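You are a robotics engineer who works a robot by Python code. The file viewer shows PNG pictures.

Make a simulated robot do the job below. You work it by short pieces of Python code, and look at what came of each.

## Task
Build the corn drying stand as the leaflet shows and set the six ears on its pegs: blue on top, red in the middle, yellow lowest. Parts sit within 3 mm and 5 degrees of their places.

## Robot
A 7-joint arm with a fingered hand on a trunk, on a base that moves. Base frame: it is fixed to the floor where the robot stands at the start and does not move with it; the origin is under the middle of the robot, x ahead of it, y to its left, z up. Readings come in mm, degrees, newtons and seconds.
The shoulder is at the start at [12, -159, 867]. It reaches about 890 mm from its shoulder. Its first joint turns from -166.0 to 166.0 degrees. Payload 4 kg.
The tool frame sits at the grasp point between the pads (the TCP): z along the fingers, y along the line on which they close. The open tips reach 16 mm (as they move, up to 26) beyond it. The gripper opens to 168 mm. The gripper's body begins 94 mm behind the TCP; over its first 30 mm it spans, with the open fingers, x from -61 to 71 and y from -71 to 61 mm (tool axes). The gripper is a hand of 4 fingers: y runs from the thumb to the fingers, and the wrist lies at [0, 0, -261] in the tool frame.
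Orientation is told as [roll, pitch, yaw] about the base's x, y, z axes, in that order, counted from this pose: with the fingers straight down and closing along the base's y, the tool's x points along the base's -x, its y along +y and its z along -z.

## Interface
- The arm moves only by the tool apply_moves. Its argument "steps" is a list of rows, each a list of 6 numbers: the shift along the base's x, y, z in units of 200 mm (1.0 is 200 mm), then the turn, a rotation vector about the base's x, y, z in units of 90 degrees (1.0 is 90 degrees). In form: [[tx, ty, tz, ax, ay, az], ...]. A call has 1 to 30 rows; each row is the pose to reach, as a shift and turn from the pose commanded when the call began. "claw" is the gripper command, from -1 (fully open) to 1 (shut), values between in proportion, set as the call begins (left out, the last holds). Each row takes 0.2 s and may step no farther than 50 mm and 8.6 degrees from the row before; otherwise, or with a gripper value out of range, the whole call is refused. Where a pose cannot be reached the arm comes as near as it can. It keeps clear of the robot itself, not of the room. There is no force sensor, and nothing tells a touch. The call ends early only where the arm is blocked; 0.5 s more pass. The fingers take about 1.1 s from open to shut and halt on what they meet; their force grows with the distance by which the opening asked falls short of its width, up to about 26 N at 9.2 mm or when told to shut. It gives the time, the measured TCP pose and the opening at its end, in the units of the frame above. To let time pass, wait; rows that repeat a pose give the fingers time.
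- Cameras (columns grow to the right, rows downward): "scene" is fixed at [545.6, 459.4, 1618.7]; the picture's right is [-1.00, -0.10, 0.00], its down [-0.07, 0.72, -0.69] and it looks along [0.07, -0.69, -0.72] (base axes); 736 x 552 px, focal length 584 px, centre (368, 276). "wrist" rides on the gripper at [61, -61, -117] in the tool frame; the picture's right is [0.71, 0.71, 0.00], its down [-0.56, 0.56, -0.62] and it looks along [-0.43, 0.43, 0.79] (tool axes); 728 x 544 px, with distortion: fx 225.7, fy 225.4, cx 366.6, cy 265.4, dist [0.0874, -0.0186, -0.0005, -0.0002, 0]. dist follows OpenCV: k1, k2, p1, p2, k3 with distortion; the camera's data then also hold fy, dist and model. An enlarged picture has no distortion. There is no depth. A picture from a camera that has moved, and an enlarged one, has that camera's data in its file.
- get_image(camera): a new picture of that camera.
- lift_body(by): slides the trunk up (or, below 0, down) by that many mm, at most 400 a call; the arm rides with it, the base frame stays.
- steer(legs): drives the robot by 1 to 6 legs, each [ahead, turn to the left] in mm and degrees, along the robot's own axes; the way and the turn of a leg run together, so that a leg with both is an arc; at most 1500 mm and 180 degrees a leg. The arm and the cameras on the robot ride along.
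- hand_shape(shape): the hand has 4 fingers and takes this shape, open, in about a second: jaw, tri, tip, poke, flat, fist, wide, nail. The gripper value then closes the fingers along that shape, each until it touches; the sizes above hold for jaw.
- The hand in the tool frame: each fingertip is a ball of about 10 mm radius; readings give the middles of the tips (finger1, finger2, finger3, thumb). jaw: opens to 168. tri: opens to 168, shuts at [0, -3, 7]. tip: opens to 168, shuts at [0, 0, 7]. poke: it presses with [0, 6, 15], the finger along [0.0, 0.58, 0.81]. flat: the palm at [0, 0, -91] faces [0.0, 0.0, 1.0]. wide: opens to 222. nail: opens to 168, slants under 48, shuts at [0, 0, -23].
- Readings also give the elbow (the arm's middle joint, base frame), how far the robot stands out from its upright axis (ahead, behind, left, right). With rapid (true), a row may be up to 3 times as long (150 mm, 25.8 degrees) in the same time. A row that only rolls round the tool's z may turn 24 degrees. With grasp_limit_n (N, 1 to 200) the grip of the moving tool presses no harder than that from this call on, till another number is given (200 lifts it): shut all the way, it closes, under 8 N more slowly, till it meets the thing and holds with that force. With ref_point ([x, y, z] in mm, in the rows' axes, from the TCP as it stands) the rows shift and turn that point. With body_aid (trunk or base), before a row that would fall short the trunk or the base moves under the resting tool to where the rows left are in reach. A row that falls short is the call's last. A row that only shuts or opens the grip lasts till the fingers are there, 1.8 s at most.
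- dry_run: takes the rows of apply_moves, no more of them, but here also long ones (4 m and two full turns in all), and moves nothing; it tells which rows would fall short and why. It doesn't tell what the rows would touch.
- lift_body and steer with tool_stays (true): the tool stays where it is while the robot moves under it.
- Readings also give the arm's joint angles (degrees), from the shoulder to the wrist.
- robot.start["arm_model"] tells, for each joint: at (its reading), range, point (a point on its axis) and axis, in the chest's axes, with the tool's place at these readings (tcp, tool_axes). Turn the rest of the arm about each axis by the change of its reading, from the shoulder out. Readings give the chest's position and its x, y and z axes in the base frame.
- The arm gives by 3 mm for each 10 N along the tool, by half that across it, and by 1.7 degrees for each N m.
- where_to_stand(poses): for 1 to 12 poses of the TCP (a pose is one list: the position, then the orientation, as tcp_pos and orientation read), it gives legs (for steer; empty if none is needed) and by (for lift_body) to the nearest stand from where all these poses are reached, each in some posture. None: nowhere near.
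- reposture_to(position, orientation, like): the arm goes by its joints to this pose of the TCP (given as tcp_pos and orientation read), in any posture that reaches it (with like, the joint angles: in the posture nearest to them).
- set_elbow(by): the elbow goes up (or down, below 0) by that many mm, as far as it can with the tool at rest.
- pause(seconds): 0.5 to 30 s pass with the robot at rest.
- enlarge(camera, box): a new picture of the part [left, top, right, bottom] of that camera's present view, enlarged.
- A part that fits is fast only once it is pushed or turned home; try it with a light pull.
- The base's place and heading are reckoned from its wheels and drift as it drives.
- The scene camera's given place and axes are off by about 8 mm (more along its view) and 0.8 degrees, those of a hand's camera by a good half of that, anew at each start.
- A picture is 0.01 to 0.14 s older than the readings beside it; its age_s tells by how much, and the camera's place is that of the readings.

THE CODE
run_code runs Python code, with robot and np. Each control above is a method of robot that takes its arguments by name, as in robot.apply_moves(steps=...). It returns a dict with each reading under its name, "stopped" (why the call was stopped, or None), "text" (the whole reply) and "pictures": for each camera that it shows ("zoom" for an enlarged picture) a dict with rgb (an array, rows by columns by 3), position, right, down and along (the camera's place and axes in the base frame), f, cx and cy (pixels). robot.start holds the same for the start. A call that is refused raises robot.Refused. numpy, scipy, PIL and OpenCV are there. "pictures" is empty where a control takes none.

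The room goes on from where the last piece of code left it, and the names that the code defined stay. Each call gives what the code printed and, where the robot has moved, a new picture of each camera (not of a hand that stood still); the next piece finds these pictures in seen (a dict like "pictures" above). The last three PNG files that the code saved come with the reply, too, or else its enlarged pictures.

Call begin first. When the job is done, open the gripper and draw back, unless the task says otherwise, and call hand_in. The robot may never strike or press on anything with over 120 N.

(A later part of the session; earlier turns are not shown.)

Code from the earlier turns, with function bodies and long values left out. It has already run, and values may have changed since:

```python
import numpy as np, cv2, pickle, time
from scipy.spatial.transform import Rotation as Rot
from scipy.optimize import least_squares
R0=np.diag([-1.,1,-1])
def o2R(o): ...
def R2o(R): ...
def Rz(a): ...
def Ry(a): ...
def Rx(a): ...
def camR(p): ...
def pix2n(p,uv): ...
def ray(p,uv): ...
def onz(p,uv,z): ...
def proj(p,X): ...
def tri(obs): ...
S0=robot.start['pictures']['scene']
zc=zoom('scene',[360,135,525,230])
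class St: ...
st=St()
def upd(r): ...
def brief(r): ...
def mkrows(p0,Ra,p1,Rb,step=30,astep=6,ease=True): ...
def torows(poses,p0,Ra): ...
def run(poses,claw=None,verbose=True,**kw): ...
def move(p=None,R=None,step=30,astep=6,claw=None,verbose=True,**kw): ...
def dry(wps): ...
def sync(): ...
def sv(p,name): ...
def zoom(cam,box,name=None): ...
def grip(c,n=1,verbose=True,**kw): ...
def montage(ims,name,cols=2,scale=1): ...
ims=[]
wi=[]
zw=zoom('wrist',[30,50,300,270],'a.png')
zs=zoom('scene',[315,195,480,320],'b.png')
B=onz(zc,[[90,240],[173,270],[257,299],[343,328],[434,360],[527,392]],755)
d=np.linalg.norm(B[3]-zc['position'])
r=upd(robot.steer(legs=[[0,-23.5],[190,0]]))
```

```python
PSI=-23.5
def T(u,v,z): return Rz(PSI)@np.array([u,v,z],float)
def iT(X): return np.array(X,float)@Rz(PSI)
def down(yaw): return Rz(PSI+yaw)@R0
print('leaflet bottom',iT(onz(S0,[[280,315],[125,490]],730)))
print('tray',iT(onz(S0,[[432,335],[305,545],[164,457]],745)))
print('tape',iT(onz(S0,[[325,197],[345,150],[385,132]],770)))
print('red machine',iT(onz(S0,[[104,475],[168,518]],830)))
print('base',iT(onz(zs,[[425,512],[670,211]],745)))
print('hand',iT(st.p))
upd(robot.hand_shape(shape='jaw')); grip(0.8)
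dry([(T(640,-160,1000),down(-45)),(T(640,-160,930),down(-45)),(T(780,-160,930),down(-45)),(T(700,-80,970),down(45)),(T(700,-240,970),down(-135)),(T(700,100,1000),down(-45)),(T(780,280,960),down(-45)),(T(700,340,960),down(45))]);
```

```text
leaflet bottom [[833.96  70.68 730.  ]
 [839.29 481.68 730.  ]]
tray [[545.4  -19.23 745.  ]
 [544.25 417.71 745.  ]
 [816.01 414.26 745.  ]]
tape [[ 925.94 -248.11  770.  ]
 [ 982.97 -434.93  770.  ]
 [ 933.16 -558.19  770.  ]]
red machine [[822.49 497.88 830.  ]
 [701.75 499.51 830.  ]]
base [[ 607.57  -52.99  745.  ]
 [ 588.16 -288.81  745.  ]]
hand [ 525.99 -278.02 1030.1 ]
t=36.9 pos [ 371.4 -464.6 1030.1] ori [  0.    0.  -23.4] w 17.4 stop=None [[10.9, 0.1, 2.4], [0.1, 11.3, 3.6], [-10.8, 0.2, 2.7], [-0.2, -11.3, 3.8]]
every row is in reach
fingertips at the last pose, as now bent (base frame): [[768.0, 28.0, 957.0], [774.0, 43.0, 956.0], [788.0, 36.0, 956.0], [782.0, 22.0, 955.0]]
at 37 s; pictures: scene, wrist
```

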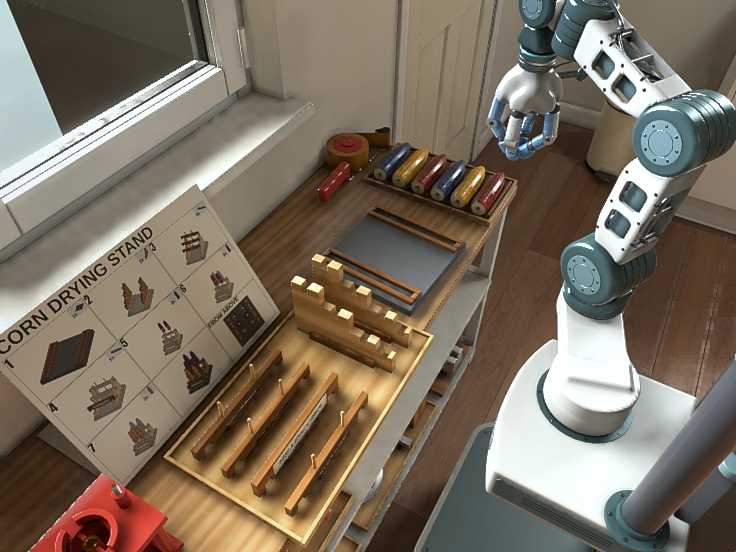

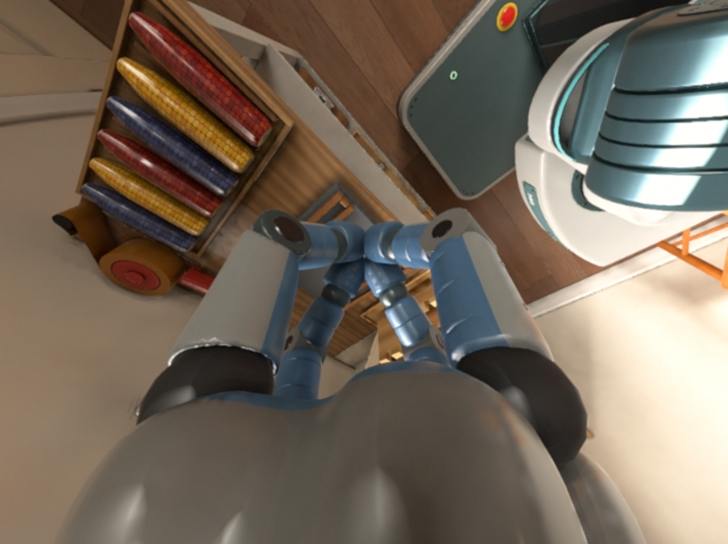

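```python
V={}
def snap(name,box=(186,0,546,270),cam='wrist'):
    p=zoom(cam,box); p['joints']=st.last['joint angles']; p['cmd']=(st.cp.copy(),st.cR.copy()); V[name]=p; return p
move(T(700,-160,1020),down(-45))
move(T(750,-165,930),down(-45)); snap('w1')
move(T(700,-110,960),down(45)); snap('w2')
move(T(700,-200,960),down(-135)); snap('w3')
for k,n in zip(['w1','w2','w3'],'abc'): sv(V[k],n+'.png')
print(st.last['text'])
```

```text
t=39.2 pos [ 578.3 -425.9 1018.8] ori [  0.   -0.1 -68.6] w 16.7 stop=None err [ 0.16 -0.05 -1.2 ] [-0.09 -0.04 -0.1 ]
t=40.9 pos [ 621.  -451.5  928.6] ori [  0.    0.  -68.4] w 16.7 stop=None err [-1.   -1.12 -1.4 ] [0.  0.  0.1]
t=44.6 pos [ 600.2 -380.4  959.8] ori [-0.1  0.1 21.6] w 16.7 stop=None err [ 2.12 -0.4  -0.2 ] [-0.13  0.06  0.1 ]
t=51.9 pos [ 564.  -462.1  958.8] ori [  -0.1    0.1 -158.5] w 16.7 stop=None err [ 1.81  0.44 -1.2 ] [ 0.13 -0.06  0.  ]
t: 51.9
tcp_pos: [564.0, -462.1, 958.8]
orientation: [-0.1, 0.1, -158.5]
gripper_width: 16.7
shape: jaw
fingertips: [[18.1, 0.3, 6.7], [-0.2, 18.4, 6.8], [-17.2, -0.3, 6.1], [-0.3, -17.6, 6.7]]
joint angles: [37.3, -19.3, 0.9, 93.9, -1.3, 85.4, 28.3]
elbow: [343.8, -275.2, 1206.6]
joints allow a turn about the tool's z of: [160.0, -270.0]
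trunk travel left (down, up): [-431.0, 159.0]
robot x, y, heading: [182.0, -78.4, -23.6]
stands out: [564.0, 256.0, 267.0, 267.0]
chest position: [181.8, -79.4, 945.6]
chest axes: [[0.9178, -0.3972, 0.0], [0.3972, 0.9178, 0.0], [0.0, 0.0, 1.0]]
at 52 s; pictures: scene, wrist, a.png, b.png, c.png
```

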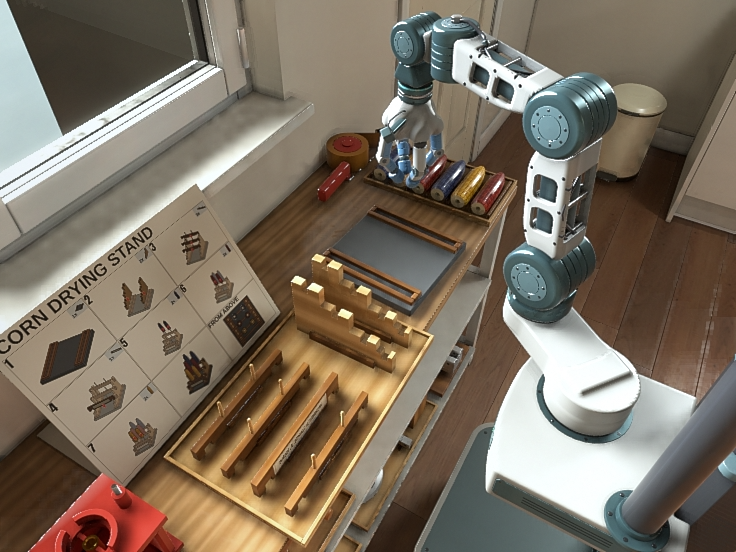

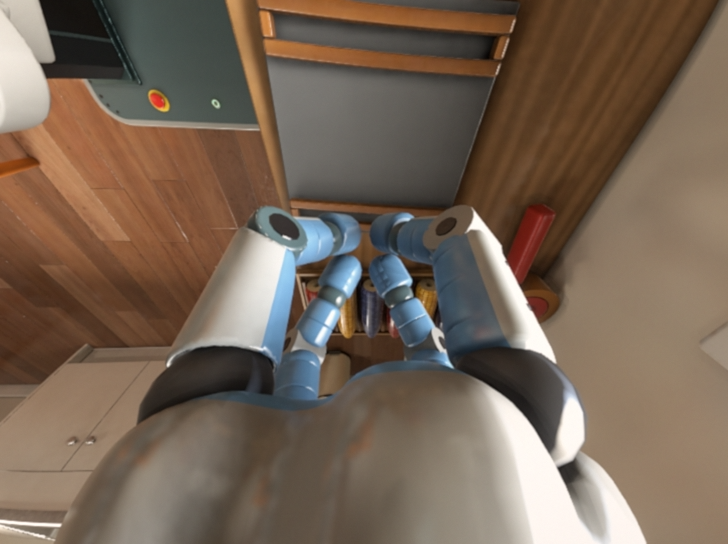

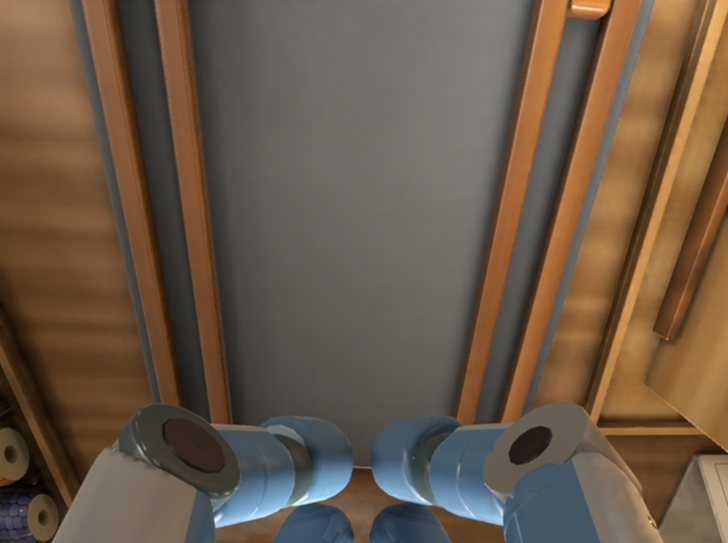

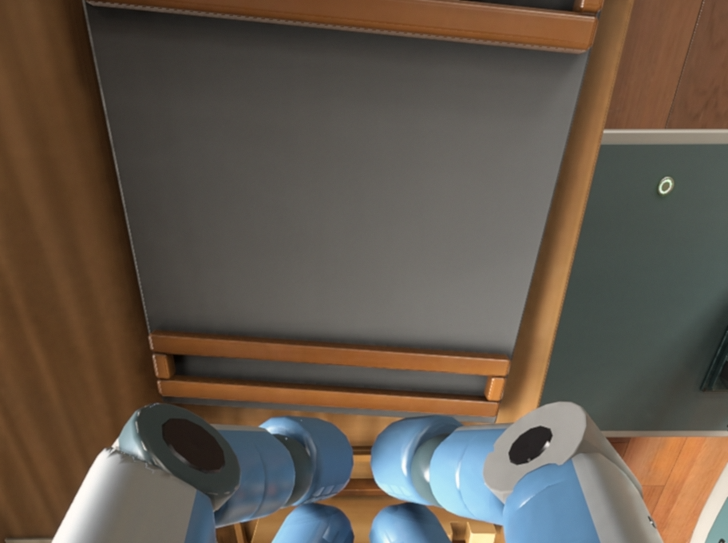

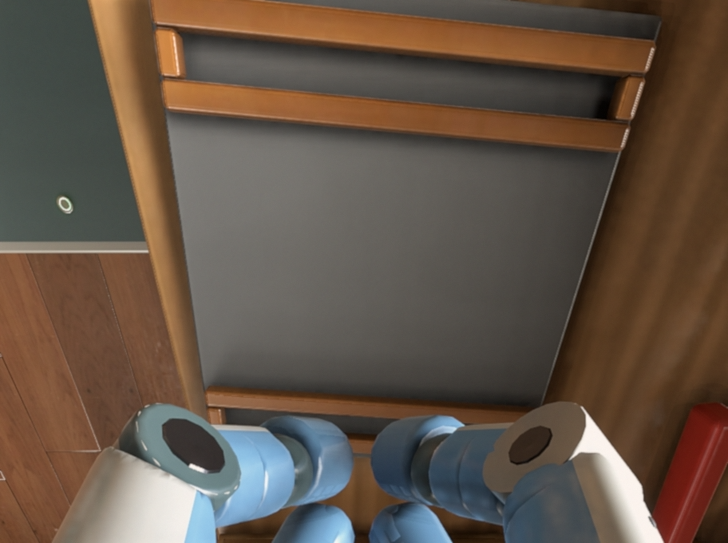

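```python
def snap2(name):
    snap(name+'u',(206,0,526,240)); snap(name+'l',(226,150,506,360))
move(T(700,-200,1010),down(-135),claw=-1); snap2('a1')
move(T(700,-30,1010),down(-135)); snap2('a2')
move(T(700,200,1010),down(-135)); snap2('a3')
move(T(660,280,1000),down(-45)); snap2('a4')
move(T(660,40,1000),down(-45)); snap2('a5')
move(T(660,-170,1000),down(-45)); snap2('a6')
move(T(690,-130,1010),down(45)); snap2('a7')
move(T(690,60,1010),down(45)); snap2('a8')
move(T(690,300,1000),down(45)); snap2('a9')
montage([V['a%d'%i+s] for i in (1,2,3) for s in 'ul'],'a.png')
montage([V['a%d'%i+s] for i in (4,5,6) for s in 'ul'],'b.png')
montage([V['a%d'%i+s] for i in (7,8,9) for s in 'ul'],'c.png')
```

```text
t=52.7 pos [ 563.4 -463.5 1008.3] ori [  -0.1    0.1 -158.5] w 136.7 stop=None err [ 1.21 -0.96 -1.7 ] [ 0.13 -0.06  0.  ]
t=54.9 pos [ 631.2 -307.1 1011. ] ori [  -0.1    0.  -158.6] w 167.5 stop=None err [ 1.22 -0.46  1.  ] [ 0.09  0.04 -0.1 ]
t=57.3 pos [ 722.   -95.3 1009.2] ori [  -0.1    0.  -158.6] w 167.5 stop=None err [ 0.31  0.41 -0.8 ] [ 0.09  0.04 -0.1 ]
t=61.1 pos [716.   -7.  998.8] ori [  0.    0.  -68.4] w 167.5 stop=None err [-0.91 -0.6  -1.2 ] [0.  0.  0.1]
t=63.6 pos [ 622.2 -227.9  998.2] ori [  0.1   0.  -68.4] w 167.5 stop=None err [ 0.99 -1.41 -1.8 ] [ 0.04 -0.09  0.1 ]
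t=65.8 pos [ 537.3 -421.6  997.6] ori [  0.    0.  -68.5] w 167.5 stop=None err [-0.17 -2.53 -2.4 ] [ 0.  0. -0.]
t=69.6 pos [ 581.6 -395.  1007.6] ori [-0.1  0.2 21.6] w 167.5 stop=None err [ 0.67 -0.65 -2.4 ] [-0.17  0.15  0.1 ]
t=71.7 pos [ 657.4 -221.  1012.1] ori [-0.2  0.3 21.4] w 167.5 stop=None err [ 0.7  -0.89  2.1 ] [-0.3   0.21 -0.1 ]
t=74.4 pos [753.8  -2.3 998.6] ori [ 0.   0.2 21.4] w 167.5 stop=None err [ 1.4  -2.28 -1.4 ] [-0.07  0.19 -0.1 ]
at 74 s; pictures: scene, wrist, a.png, b.png, c.png
```

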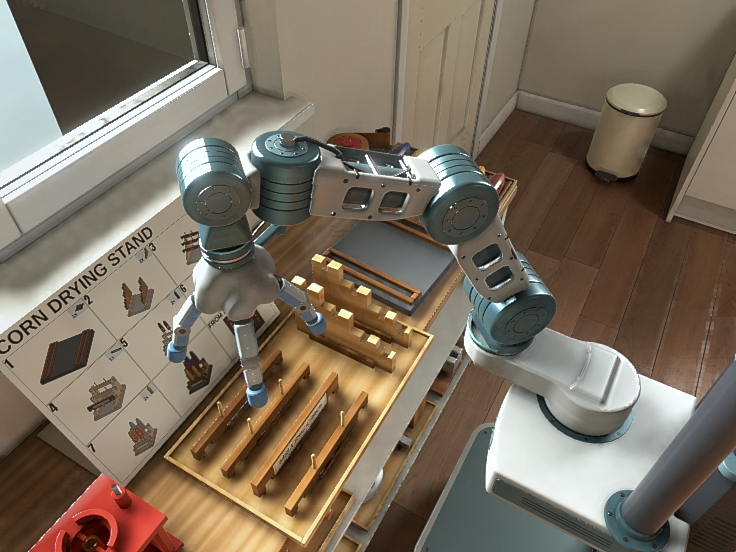

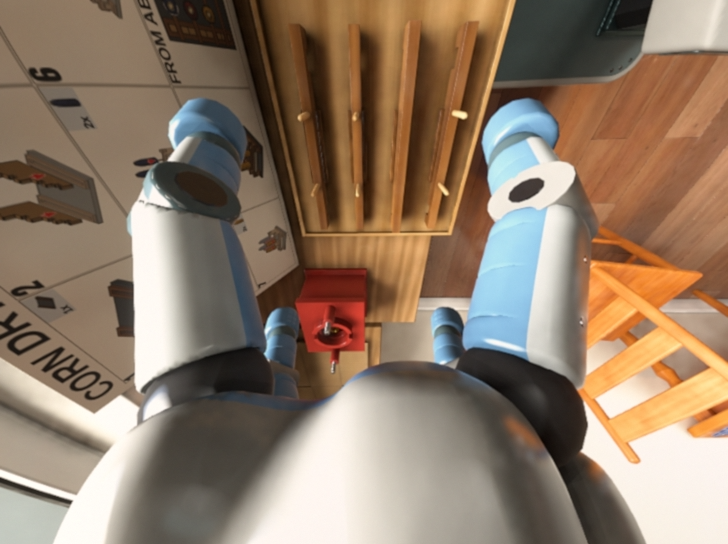

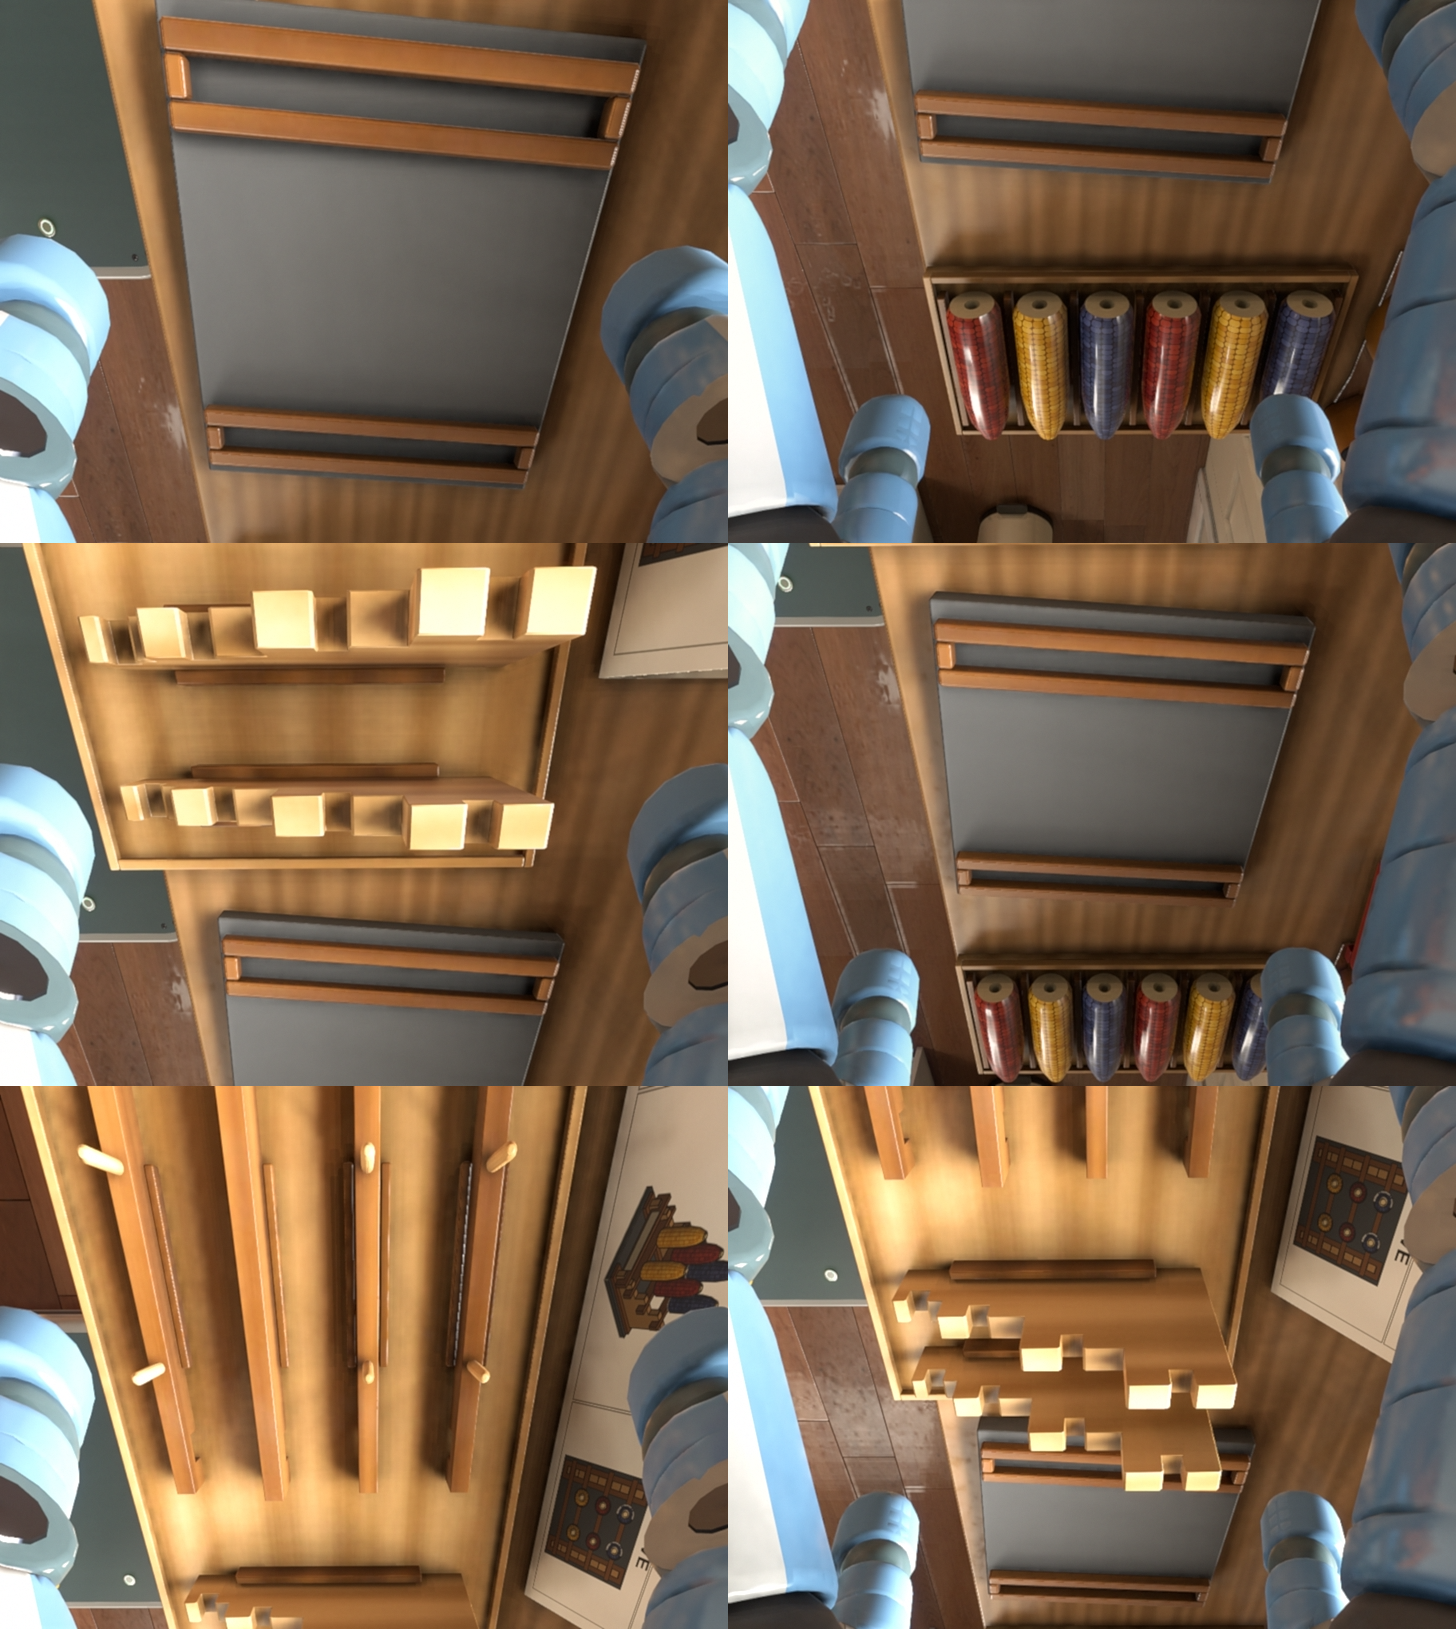

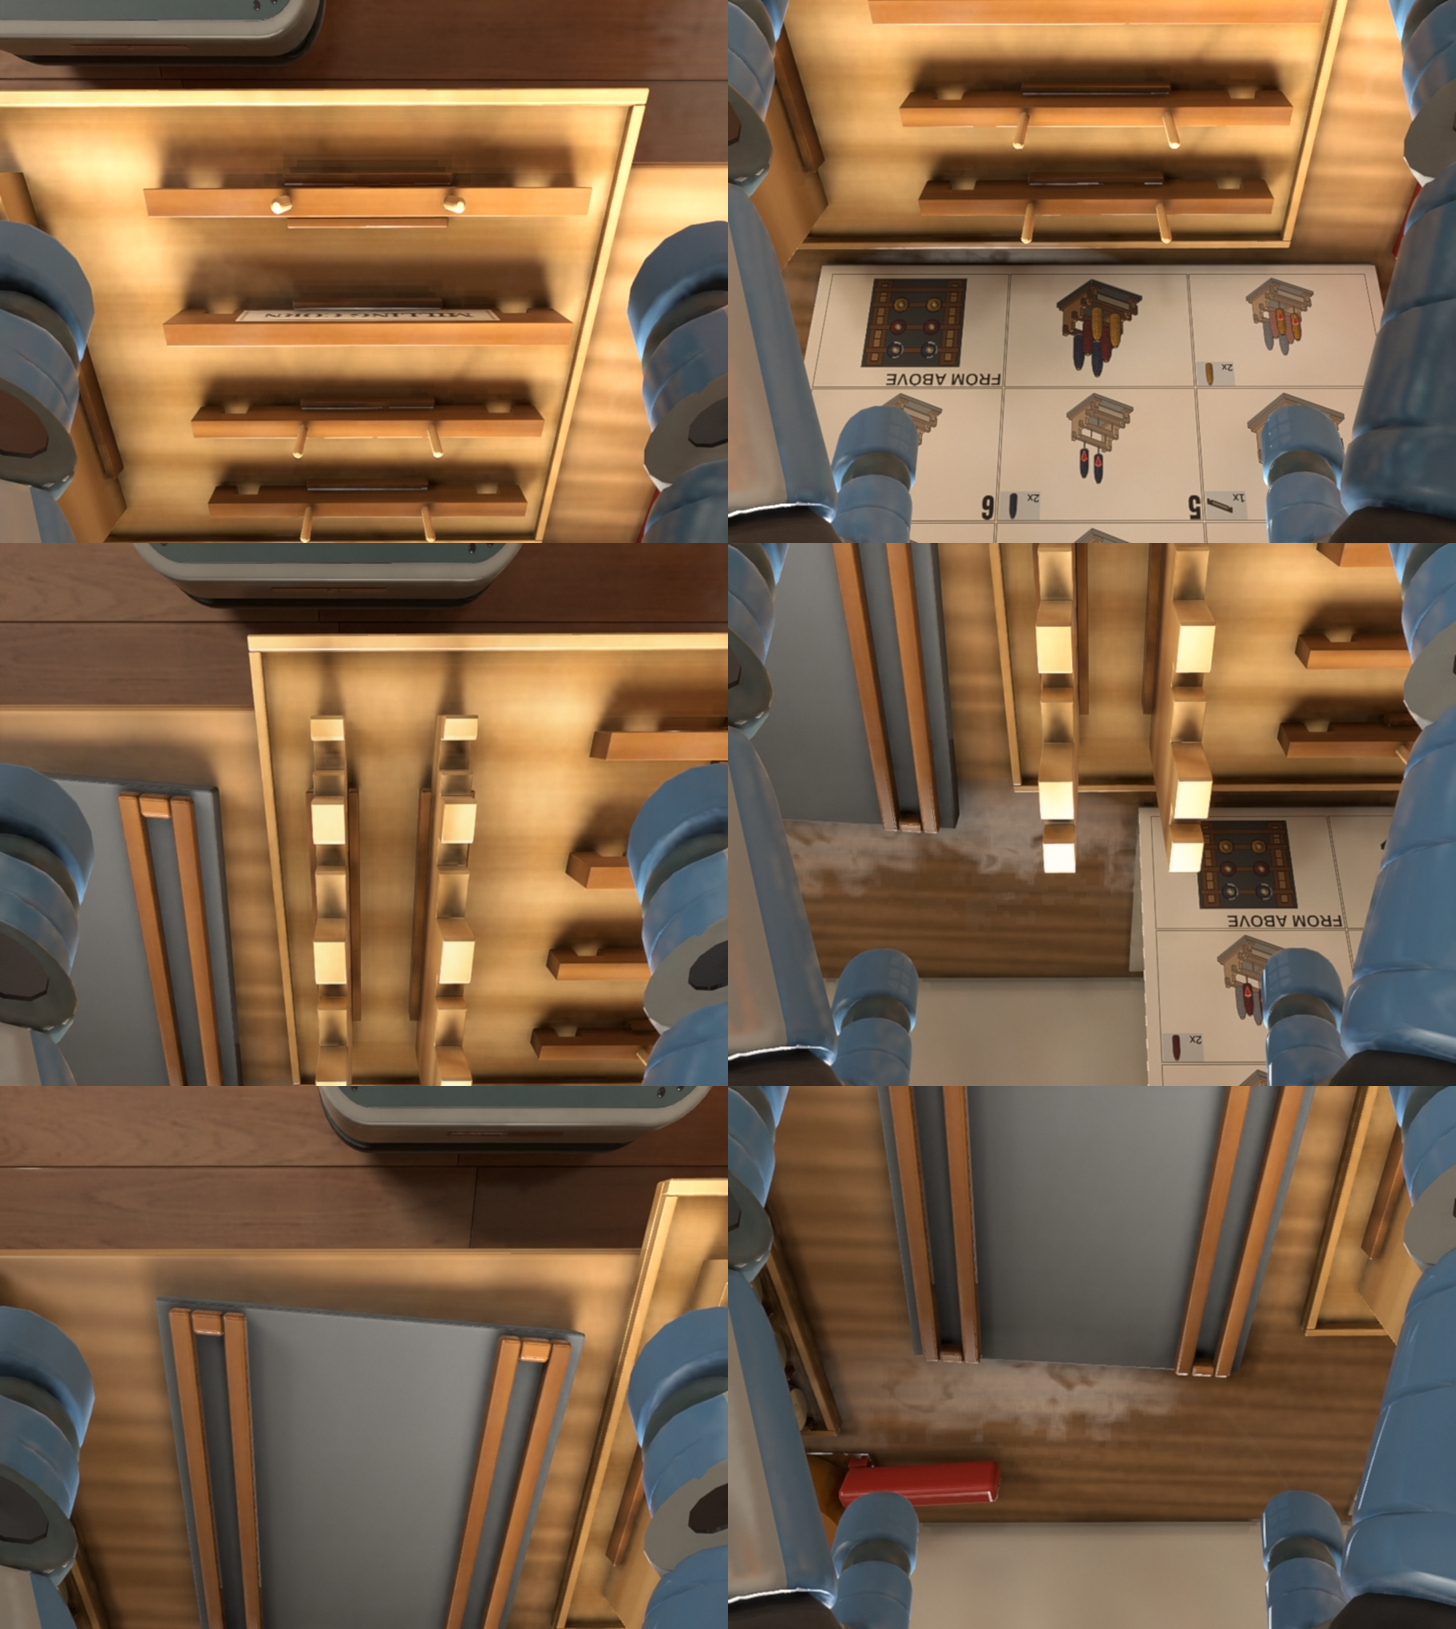

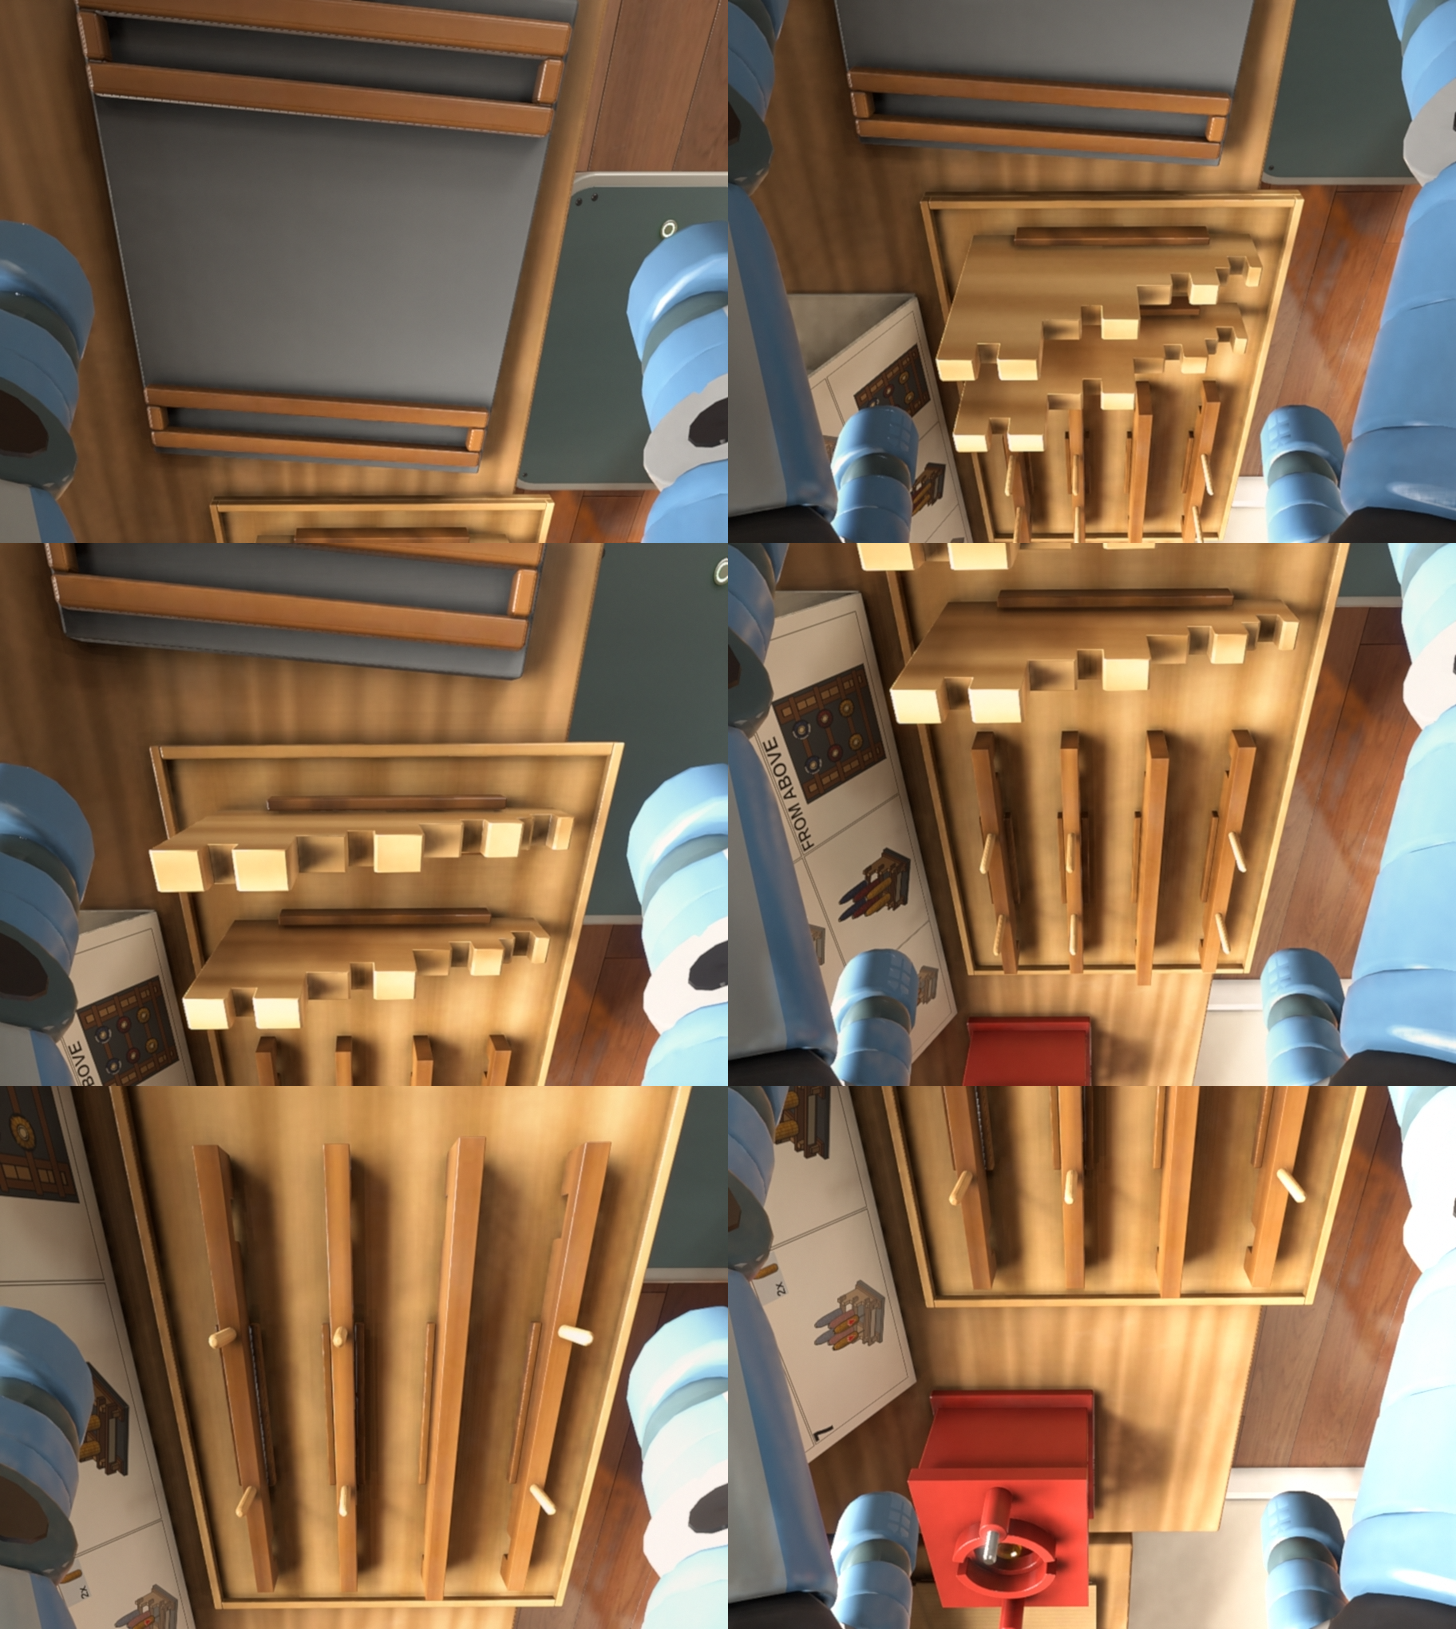

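```python
def Rt(axis,a): return Rot.from_rotvec(T(*axis)*a,degrees=True).as_matrix()
wps=[(T(640,120,1000),down(-45)),(T(620,60,980),Rt((0,1,0),-35)@down(-45)),(T(680,-120,980),Rt((1,0,0),30)@down(45)),(T(680,180,990),Rt((1,0,0),-30)@down(-135))]
dry(wps)
move(*wps[0]); move(*wps[1]); snap2('b1')
move(*wps[2]); snap2('b2')
move(T(680,60,1020),down(-45)); move(*wps[3]); snap2('b3')
move(T(600,-100,1050),down(-45)); move(T(480,-350,1030),down(-45))
for n,b in dict(s1=[280,245,430,385],s2=[185,340,385,525],s3=[360,135,525,230],s4=[315,195,480,320],s5=[285,250,375,320],s6=[335,290,425,380]).items(): snap(n,b,'scene')
montage([V['b%d'%i+s] for i in (1,2,3) for s in 'ul'],'a.png')
```

```text
would fall short: row 2, 3, 4 (row 2: the arm can't take that pose from this posture; short by 64.0 mm and 37.0 degrees; the last pose is in reach with the trunk moved by 50.0 mm; with body_aid the robot looks for a place from which the rows are in reach)
fingertips at the last pose, as now bent (base frame): [[779.0, -83.0, 951.0], [733.0, -189.0, 1017.0], [612.0, -135.0, 1017.0], [657.0, -32.0, 950.0]]
t=78.2 pos [ 635.2 -147.   999.6] ori [  0.2   0.  -68.3] w 167.5 stop=None err [ 0.43 -1.85 -0.4 ] [ 0.07 -0.19  0.2 ]
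t=82.4 pos [ 592.7 -193.   980.8] ori [ 26.5 -23.9 -73.9] w 167.5 stop=None err [ 0.2 -0.8  0.8] [ 0.07 -0.13  0.34]
!! t: 85.9
tcp_pos: [580.1, -346.9, 979.1]
orientation: [22.5, -21.7, 0.7]
gripper_width: 167.5
shape: jaw
fingertips: [[93.7, -0.4, 5.9], [0.9, 93.8, 6.9], [-93.6, -0.4, 6.1], [-0.5, -93.0, 6.2]]
joint angles: [67.3, -42.4, 10.6, 87.3, -83.9, 59.3, -61.5]
elbow: [288.9, -332.2, 1196.7]
out of reach, approached as far as the arm can: row 15 (row 15: joint 5 at its end (1 is at the shoulder); short by 12.0 mm and 5.0 degrees)
joints allow a turn about the tool's z of: [230.0, -110.0]
trunk travel left (down, up): [-431.0, 159.0]
robot x, y, heading: [182.0, -78.4, -23.6]
stands out: [569.0, 256.0, 267.0, 330.0]
chest position: [181.7, -79.1, 947.8]
chest axes: [[0.9178, -0.3971, 0.0], [0.3971, 0.9178, 0.0002], [-0.0001, -0.0002, 1.0]]
Traceback (most recent call last):
  File "code13", line 5, in <module>
    move(*wps[2]); snap2('b2')
    ~~~~^^^^^^^^^
RuntimeError: move fell short
at 86 s; pictures: scene, wrist, 096_zoom.png, 097_zoom.png
```

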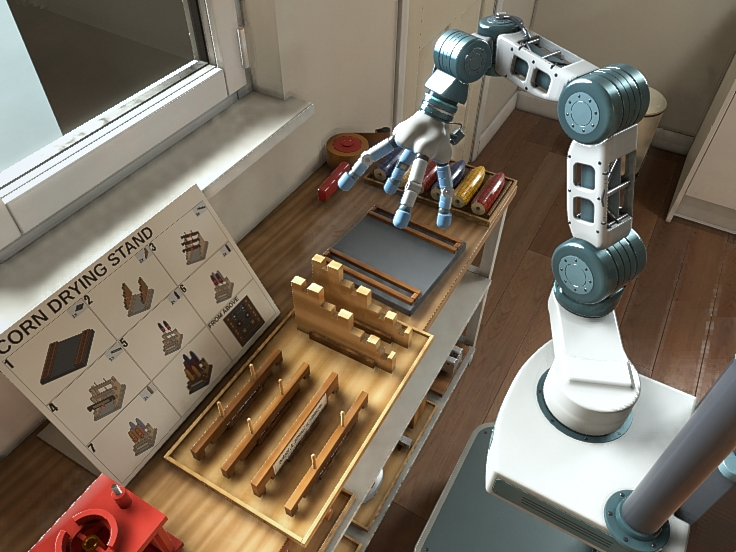

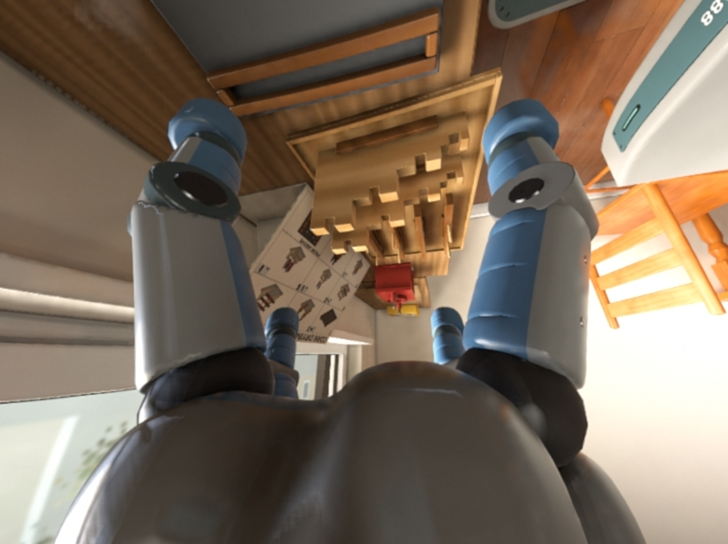

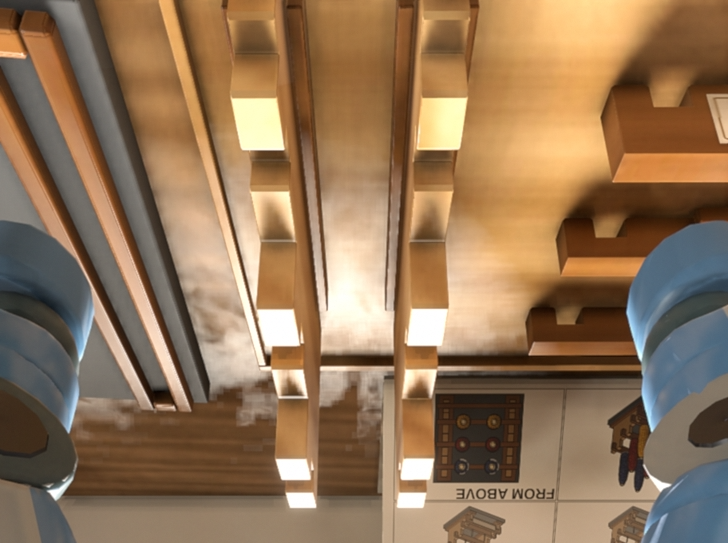

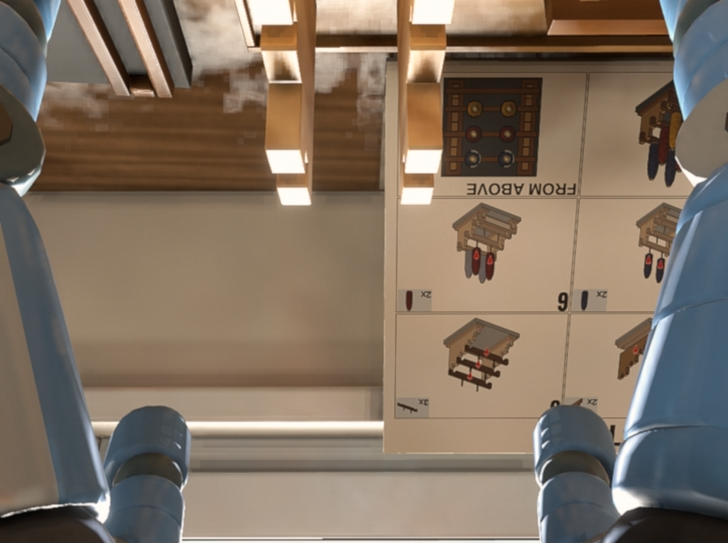

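```python
print(st.last['stopped']); sync()
snap2('b2')
def go(p=None,R=None,**kw):
    p=st.cp if p is None else np.array(p,float); R=st.cR if R is None else R
    r=robot.dry_run(steps=torows([(p,R)],st.cp,st.cR))
    if not r['text'].startswith('every row is in reach'):
        print(r['text']); raise RuntimeError('not reachable')
    return move(p,R,**kw)
go(T(640,-140,1020),down(-20)); go(T(480,-350,1030),down(-45))
for n,b in dict(s1=[280,245,430,385],s2=[185,340,385,525],s3=[360,135,525,230],s4=[315,195,480,320],s5=[285,250,375,320],s6=[335,290,425,380]).items(): snap(n,b,'scene')
montage([V['b2u'],V['b2l'],V['s5'],V['s6']],'a.png')
pickle.dump(V,open('V.pkl','wb'))
```

```text
None
would fall short: row 1 (row 1: joint 5 at its end (1 is at the shoulder); short by 46.0 mm and 36.0 degrees; another posture of the arm reaches the last pose; with body_aid the robot looks for a place from which the rows are in reach)
fingertips at the last pose, as now bent (base frame): [[464.0, -318.0, 1014.0], [597.0, -314.0, 1013.0], [600.0, -446.0, 1014.0], [468.0, -450.0, 1013.0]]
Traceback (most recent call last):
  File "code14", line 9, in <module>
    go(T(640,-140,1020),down(-20)); go(T(480,-350,1030),down(-45))
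    ~~^^^^^^^^^^^^^^^^^^^^^^^^^^^^
  File "code14", line 7, in go
    print(r['text']); raise RuntimeError('not reachable')
                      ^^^^^^^^^^^^^^^^^^^^^^^^^^^^^^^^^^^
RuntimeError: not reachable
at 86 s; pictures: scene, wrist, 100_zoom.png, 101_zoom.png
```

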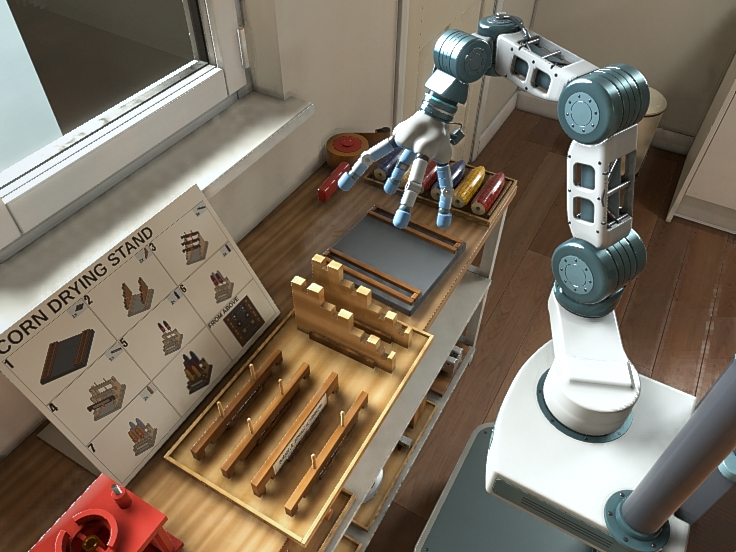

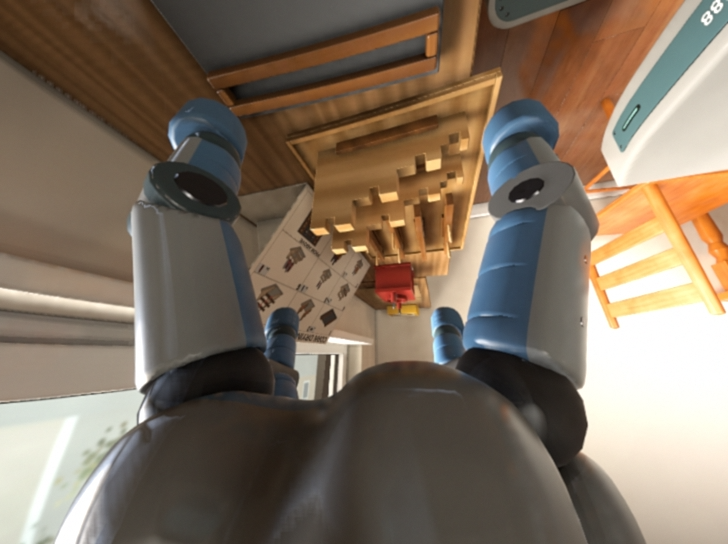

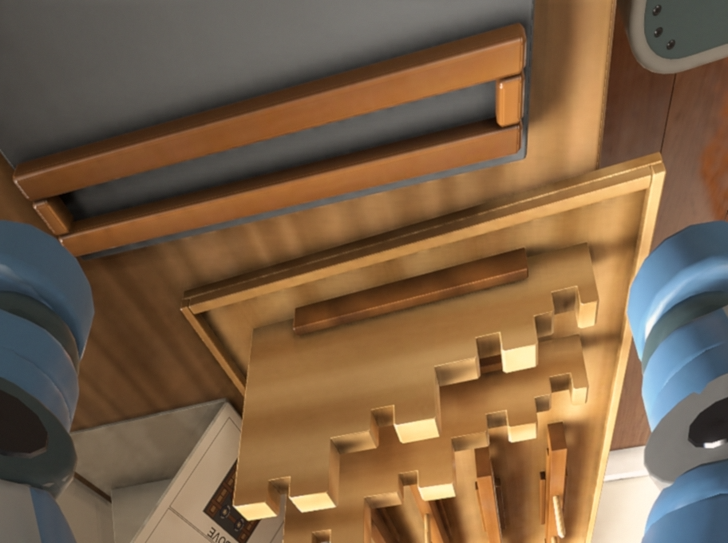

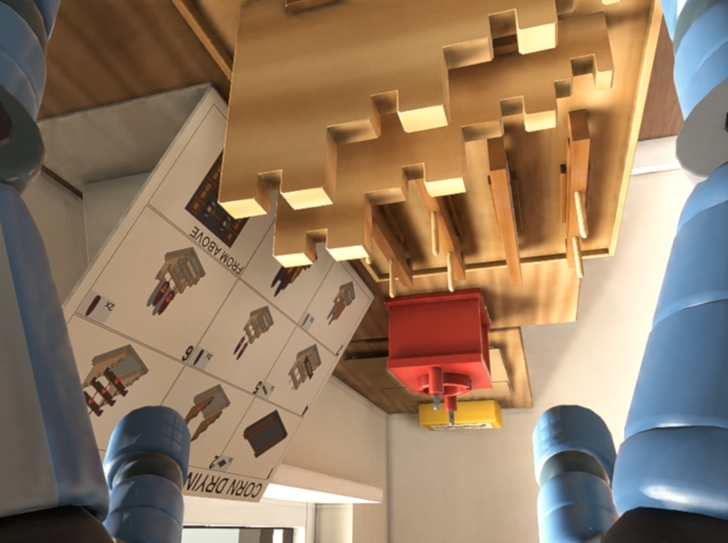

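```python
go(T(630,20,990),Rt((0,1,0),-33)@down(-35)); print(st.last['joint angles'])
go(T(640,-60,1020),down(-45)); print(st.last['joint angles'])
go(T(480,-350,1030),down(-45)); print(st.last['joint angles'])
for n,b in dict(s1=[280,245,430,385],s2=[185,340,385,525],s3=[360,135,525,230],s4=[315,195,480,320],s5=[285,250,375,320],s6=[335,290,425,380]).items(): snap(n,b,'scene')
montage([V['s5'],V['s6']],'a.png')
pickle.dump(V,open('V.pkl','wb'))
```

```text
t=89.0 pos [ 583.8 -231.7  990.5] ori [ 20.7 -26.9 -63.5] w 167.5 stop=None err [-1.92  1.17  0.5 ] [-0.25 -0.4  -0.02]
[38.4, -116.0, -29.4, 125.3, 69.6, 55.0, -45.2]
would fall short: row 1 (row 1: the arm can't take that pose from this posture; short by 22.0 mm and 9.0 degrees; another posture of the arm reaches the last pose; with body_aid the robot looks for a place from which the rows are in reach)
fingertips at the last pose, as now bent (base frame): [[530.0, -222.0, 1014.0], [652.0, -275.0, 1013.0], [598.0, -396.0, 1014.0], [477.0, -343.0, 1013.0]]
Traceback (most recent call last):
  File "code15", line 2, in <module>
    go(T(640,-60,1020),down(-45)); print(st.last['joint angles'])
    ~~^^^^^^^^^^^^^^^^^^^^^^^^^^^
  File "code14", line 7, in go
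    print(r['text']); raise RuntimeError('not reachable')
                      ^^^^^^^^^^^^^^^^^^^^^^^^^^^^^^^^^^^
RuntimeError: not reachable
at 89 s; pictures: scene, wrist
```

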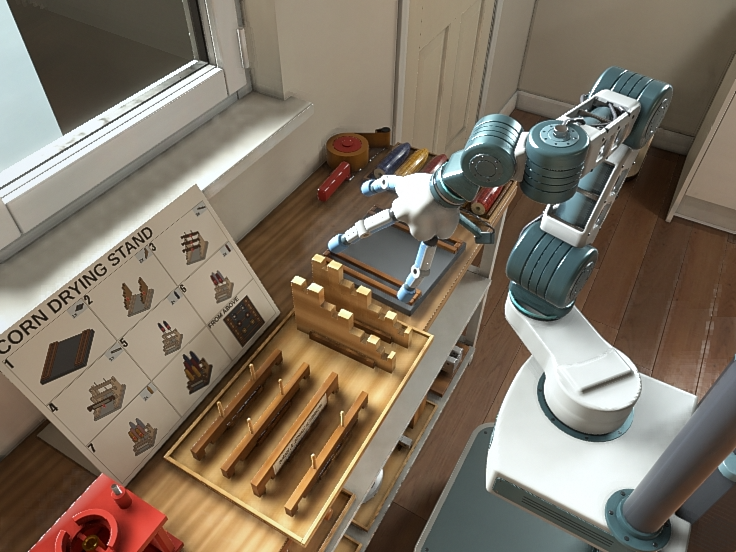

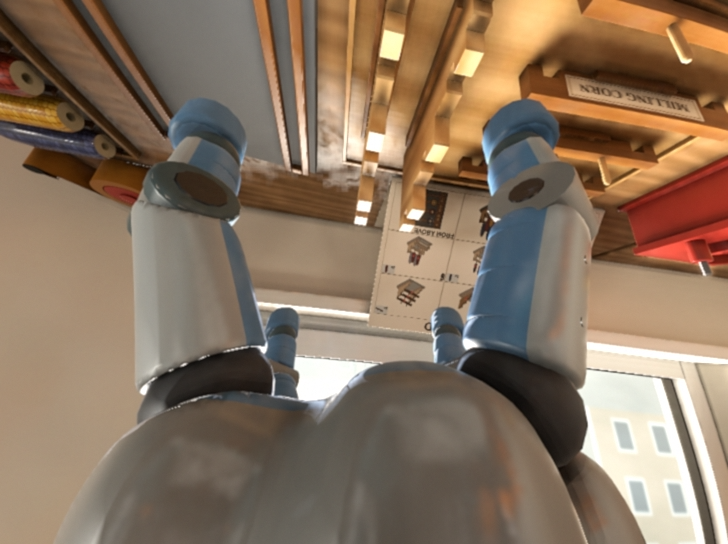

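```python
lib3=r'''
AM=robot.start['arm_model']
_at=np.array(AM['at']);_pt=np.array(AM['point']);_ax=np.array(AM['axis']);_ax/=np.linalg.norm(_ax,axis=1)[:,None];JR=np.array(AM['range'])
_tR=np.array(AM['tool_axes']).T
def _rot(a,t):
    K=np.array([[0,-a[2],a[1]],[a[2],0,-a[0]],[-a[1],a[0],0]]); return np.eye(3)+np.sin(t)*K+(1-np.cos(t))*K@K
def chest():
    return np.array(st.last['chest position'],float),np.array(st.last['chest axes'],float).T
def fk(q,ch=None,full=False):
    c,C=ch or chest(); R=C.copy(); t=c.copy(); pts=[];axs=[]
    for i in range(7):
        pts.append(R@_pt[i]+t); axs.append(R@_ax[i])
        Ri=_rot(_ax[i],np.radians(q[i]-_at[i])); t=t+R@(_pt[i]-Ri@_pt[i]); R=R@Ri
    p=R@np.array(AM['tcp'])+t; RR=R@_tR
    return (p,RR,np.array(pts),np.array(axs)) if full else (p,RR)
def ik(p,R,q0,ch=None,qref=None,w=0.02):
    qref=np.array(q0 if qref is None else qref,float)
    def f(q):
        a,B=fk(q,ch); return np.r_[a-p,Rot.from_matrix(B@R.T).as_rotvec(degrees=True)*4,w*(q-qref)]
    s=least_squares(f,np.clip(q0,JR[:,0]+1,JR[:,1]-1),bounds=(JR[:,0],JR[:,1]))
    return s.x,np.linalg.norm(s.fun[:6])
'''
open('lib3.py','w').write(lib3); exec(lib3)
snap2('b3')
q=st.last['joint angles']; p,R,pts,axs=fk(q,full=True); print(p,st.p,R2o(R),R2o(st.R)); print(pts)
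qq,e=ik(T(560,-200,1060),down(-45),[60,-30,0,90,0,90,-70]); print(qq,e)
go(st.cp+[0,0,50])
print(st.last['joint angles'])
r=upd(robot.reposture_to(position=list(map(float,T(560,-200,1060))),orientation=list(map(float,R2o(down(-45)))),like=list(map(float,qq)))); print(r['text']); st.cp,st.cR=T(560,-200,1060),down(-45)
go(T(480,-350,1030),down(-45)); print(st.last['joint angles'])
for n,b in dict(s1=[280,245,430,385],s2=[185,340,385,525],s3=[360,135,525,230],s4=[315,195,480,320],s5=[285,250,375,320],s6=[335,290,425,380]).items(): snap(n,b,'scene')
montage([V['s5'],V['s6']],'a.png')
pickle.dump(V,open('V.pkl','wb'))
```

```text
[ 585.21 -231.56  990.96] [ 583.8 -231.7  990.5] [ 20.53 -26.87 -63.41] [ 20.7 -26.9 -63.5]
[[ 235.21 -102.22  791.6 ]
 [ 313.69 -248.48  871.58]
 [ 313.7  -248.47  951.38]
 [ 256.71 -327.44 1197.56]
 [ 382.01 -153.83 1211.5 ]
 [ 454.17 -173.83 1208.8 ]
 [ 489.33 -189.28 1150.28]]
[ 54.07 -36.24 -18.9   93.74   0.01 105.15 -62.73] 0.0036960730584660252
t=89.9 pos [ 583.4 -230.1 1041.2] ori [ 20.5 -26.7 -63.4] w 167.5 stop=None err [-2.32  2.77  1.2 ] [-0.15 -0.15 -0.01]
[49.6, -123.2, -18.4, 105.2, 78.6, 57.5, -60.8]
t: 92.9
tcp_pos: [433.2, -407.4, 1059.8]
orientation: [0.2, 0.2, -68.6]
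gripper_width: 167.5
shape: jaw
fingertips: [[93.7, -0.4, 5.9], [0.9, 93.8, 6.9], [-93.6, -0.4, 6.1], [-0.2, -93.3, 7.1]]
joint angles: [54.7, -37.2, -18.8, 93.6, 0.6, 105.3, -62.9]
elbow: [230.9, -232.3, 1209.9]
trunk travel left (down, up): [-435.0, 155.0]
robot x, y, heading: [182.0, -78.4, -23.6]
stands out: [443.0, 256.0, 267.0, 282.0]
chest position: [180.1, -78.4, 951.5]
chest axes: [[0.9178, -0.3971, 0.0], [0.3971, 0.9178, 0.0], [0.0, 0.0, 1.0]]
t=94.8 pos [ 299.6 -511.4 1029.3] ori [  0.3   0.2 -68.6] w 167.5 stop=None err [-1.03  0.97 -0.7 ] [ 0.3  -0.21 -0.1 ]
[76.4, -30.7, -11.2, 93.4, 1.2, 98.0, -91.8]
at 95 s; pictures: scene, wrist, a.png
```

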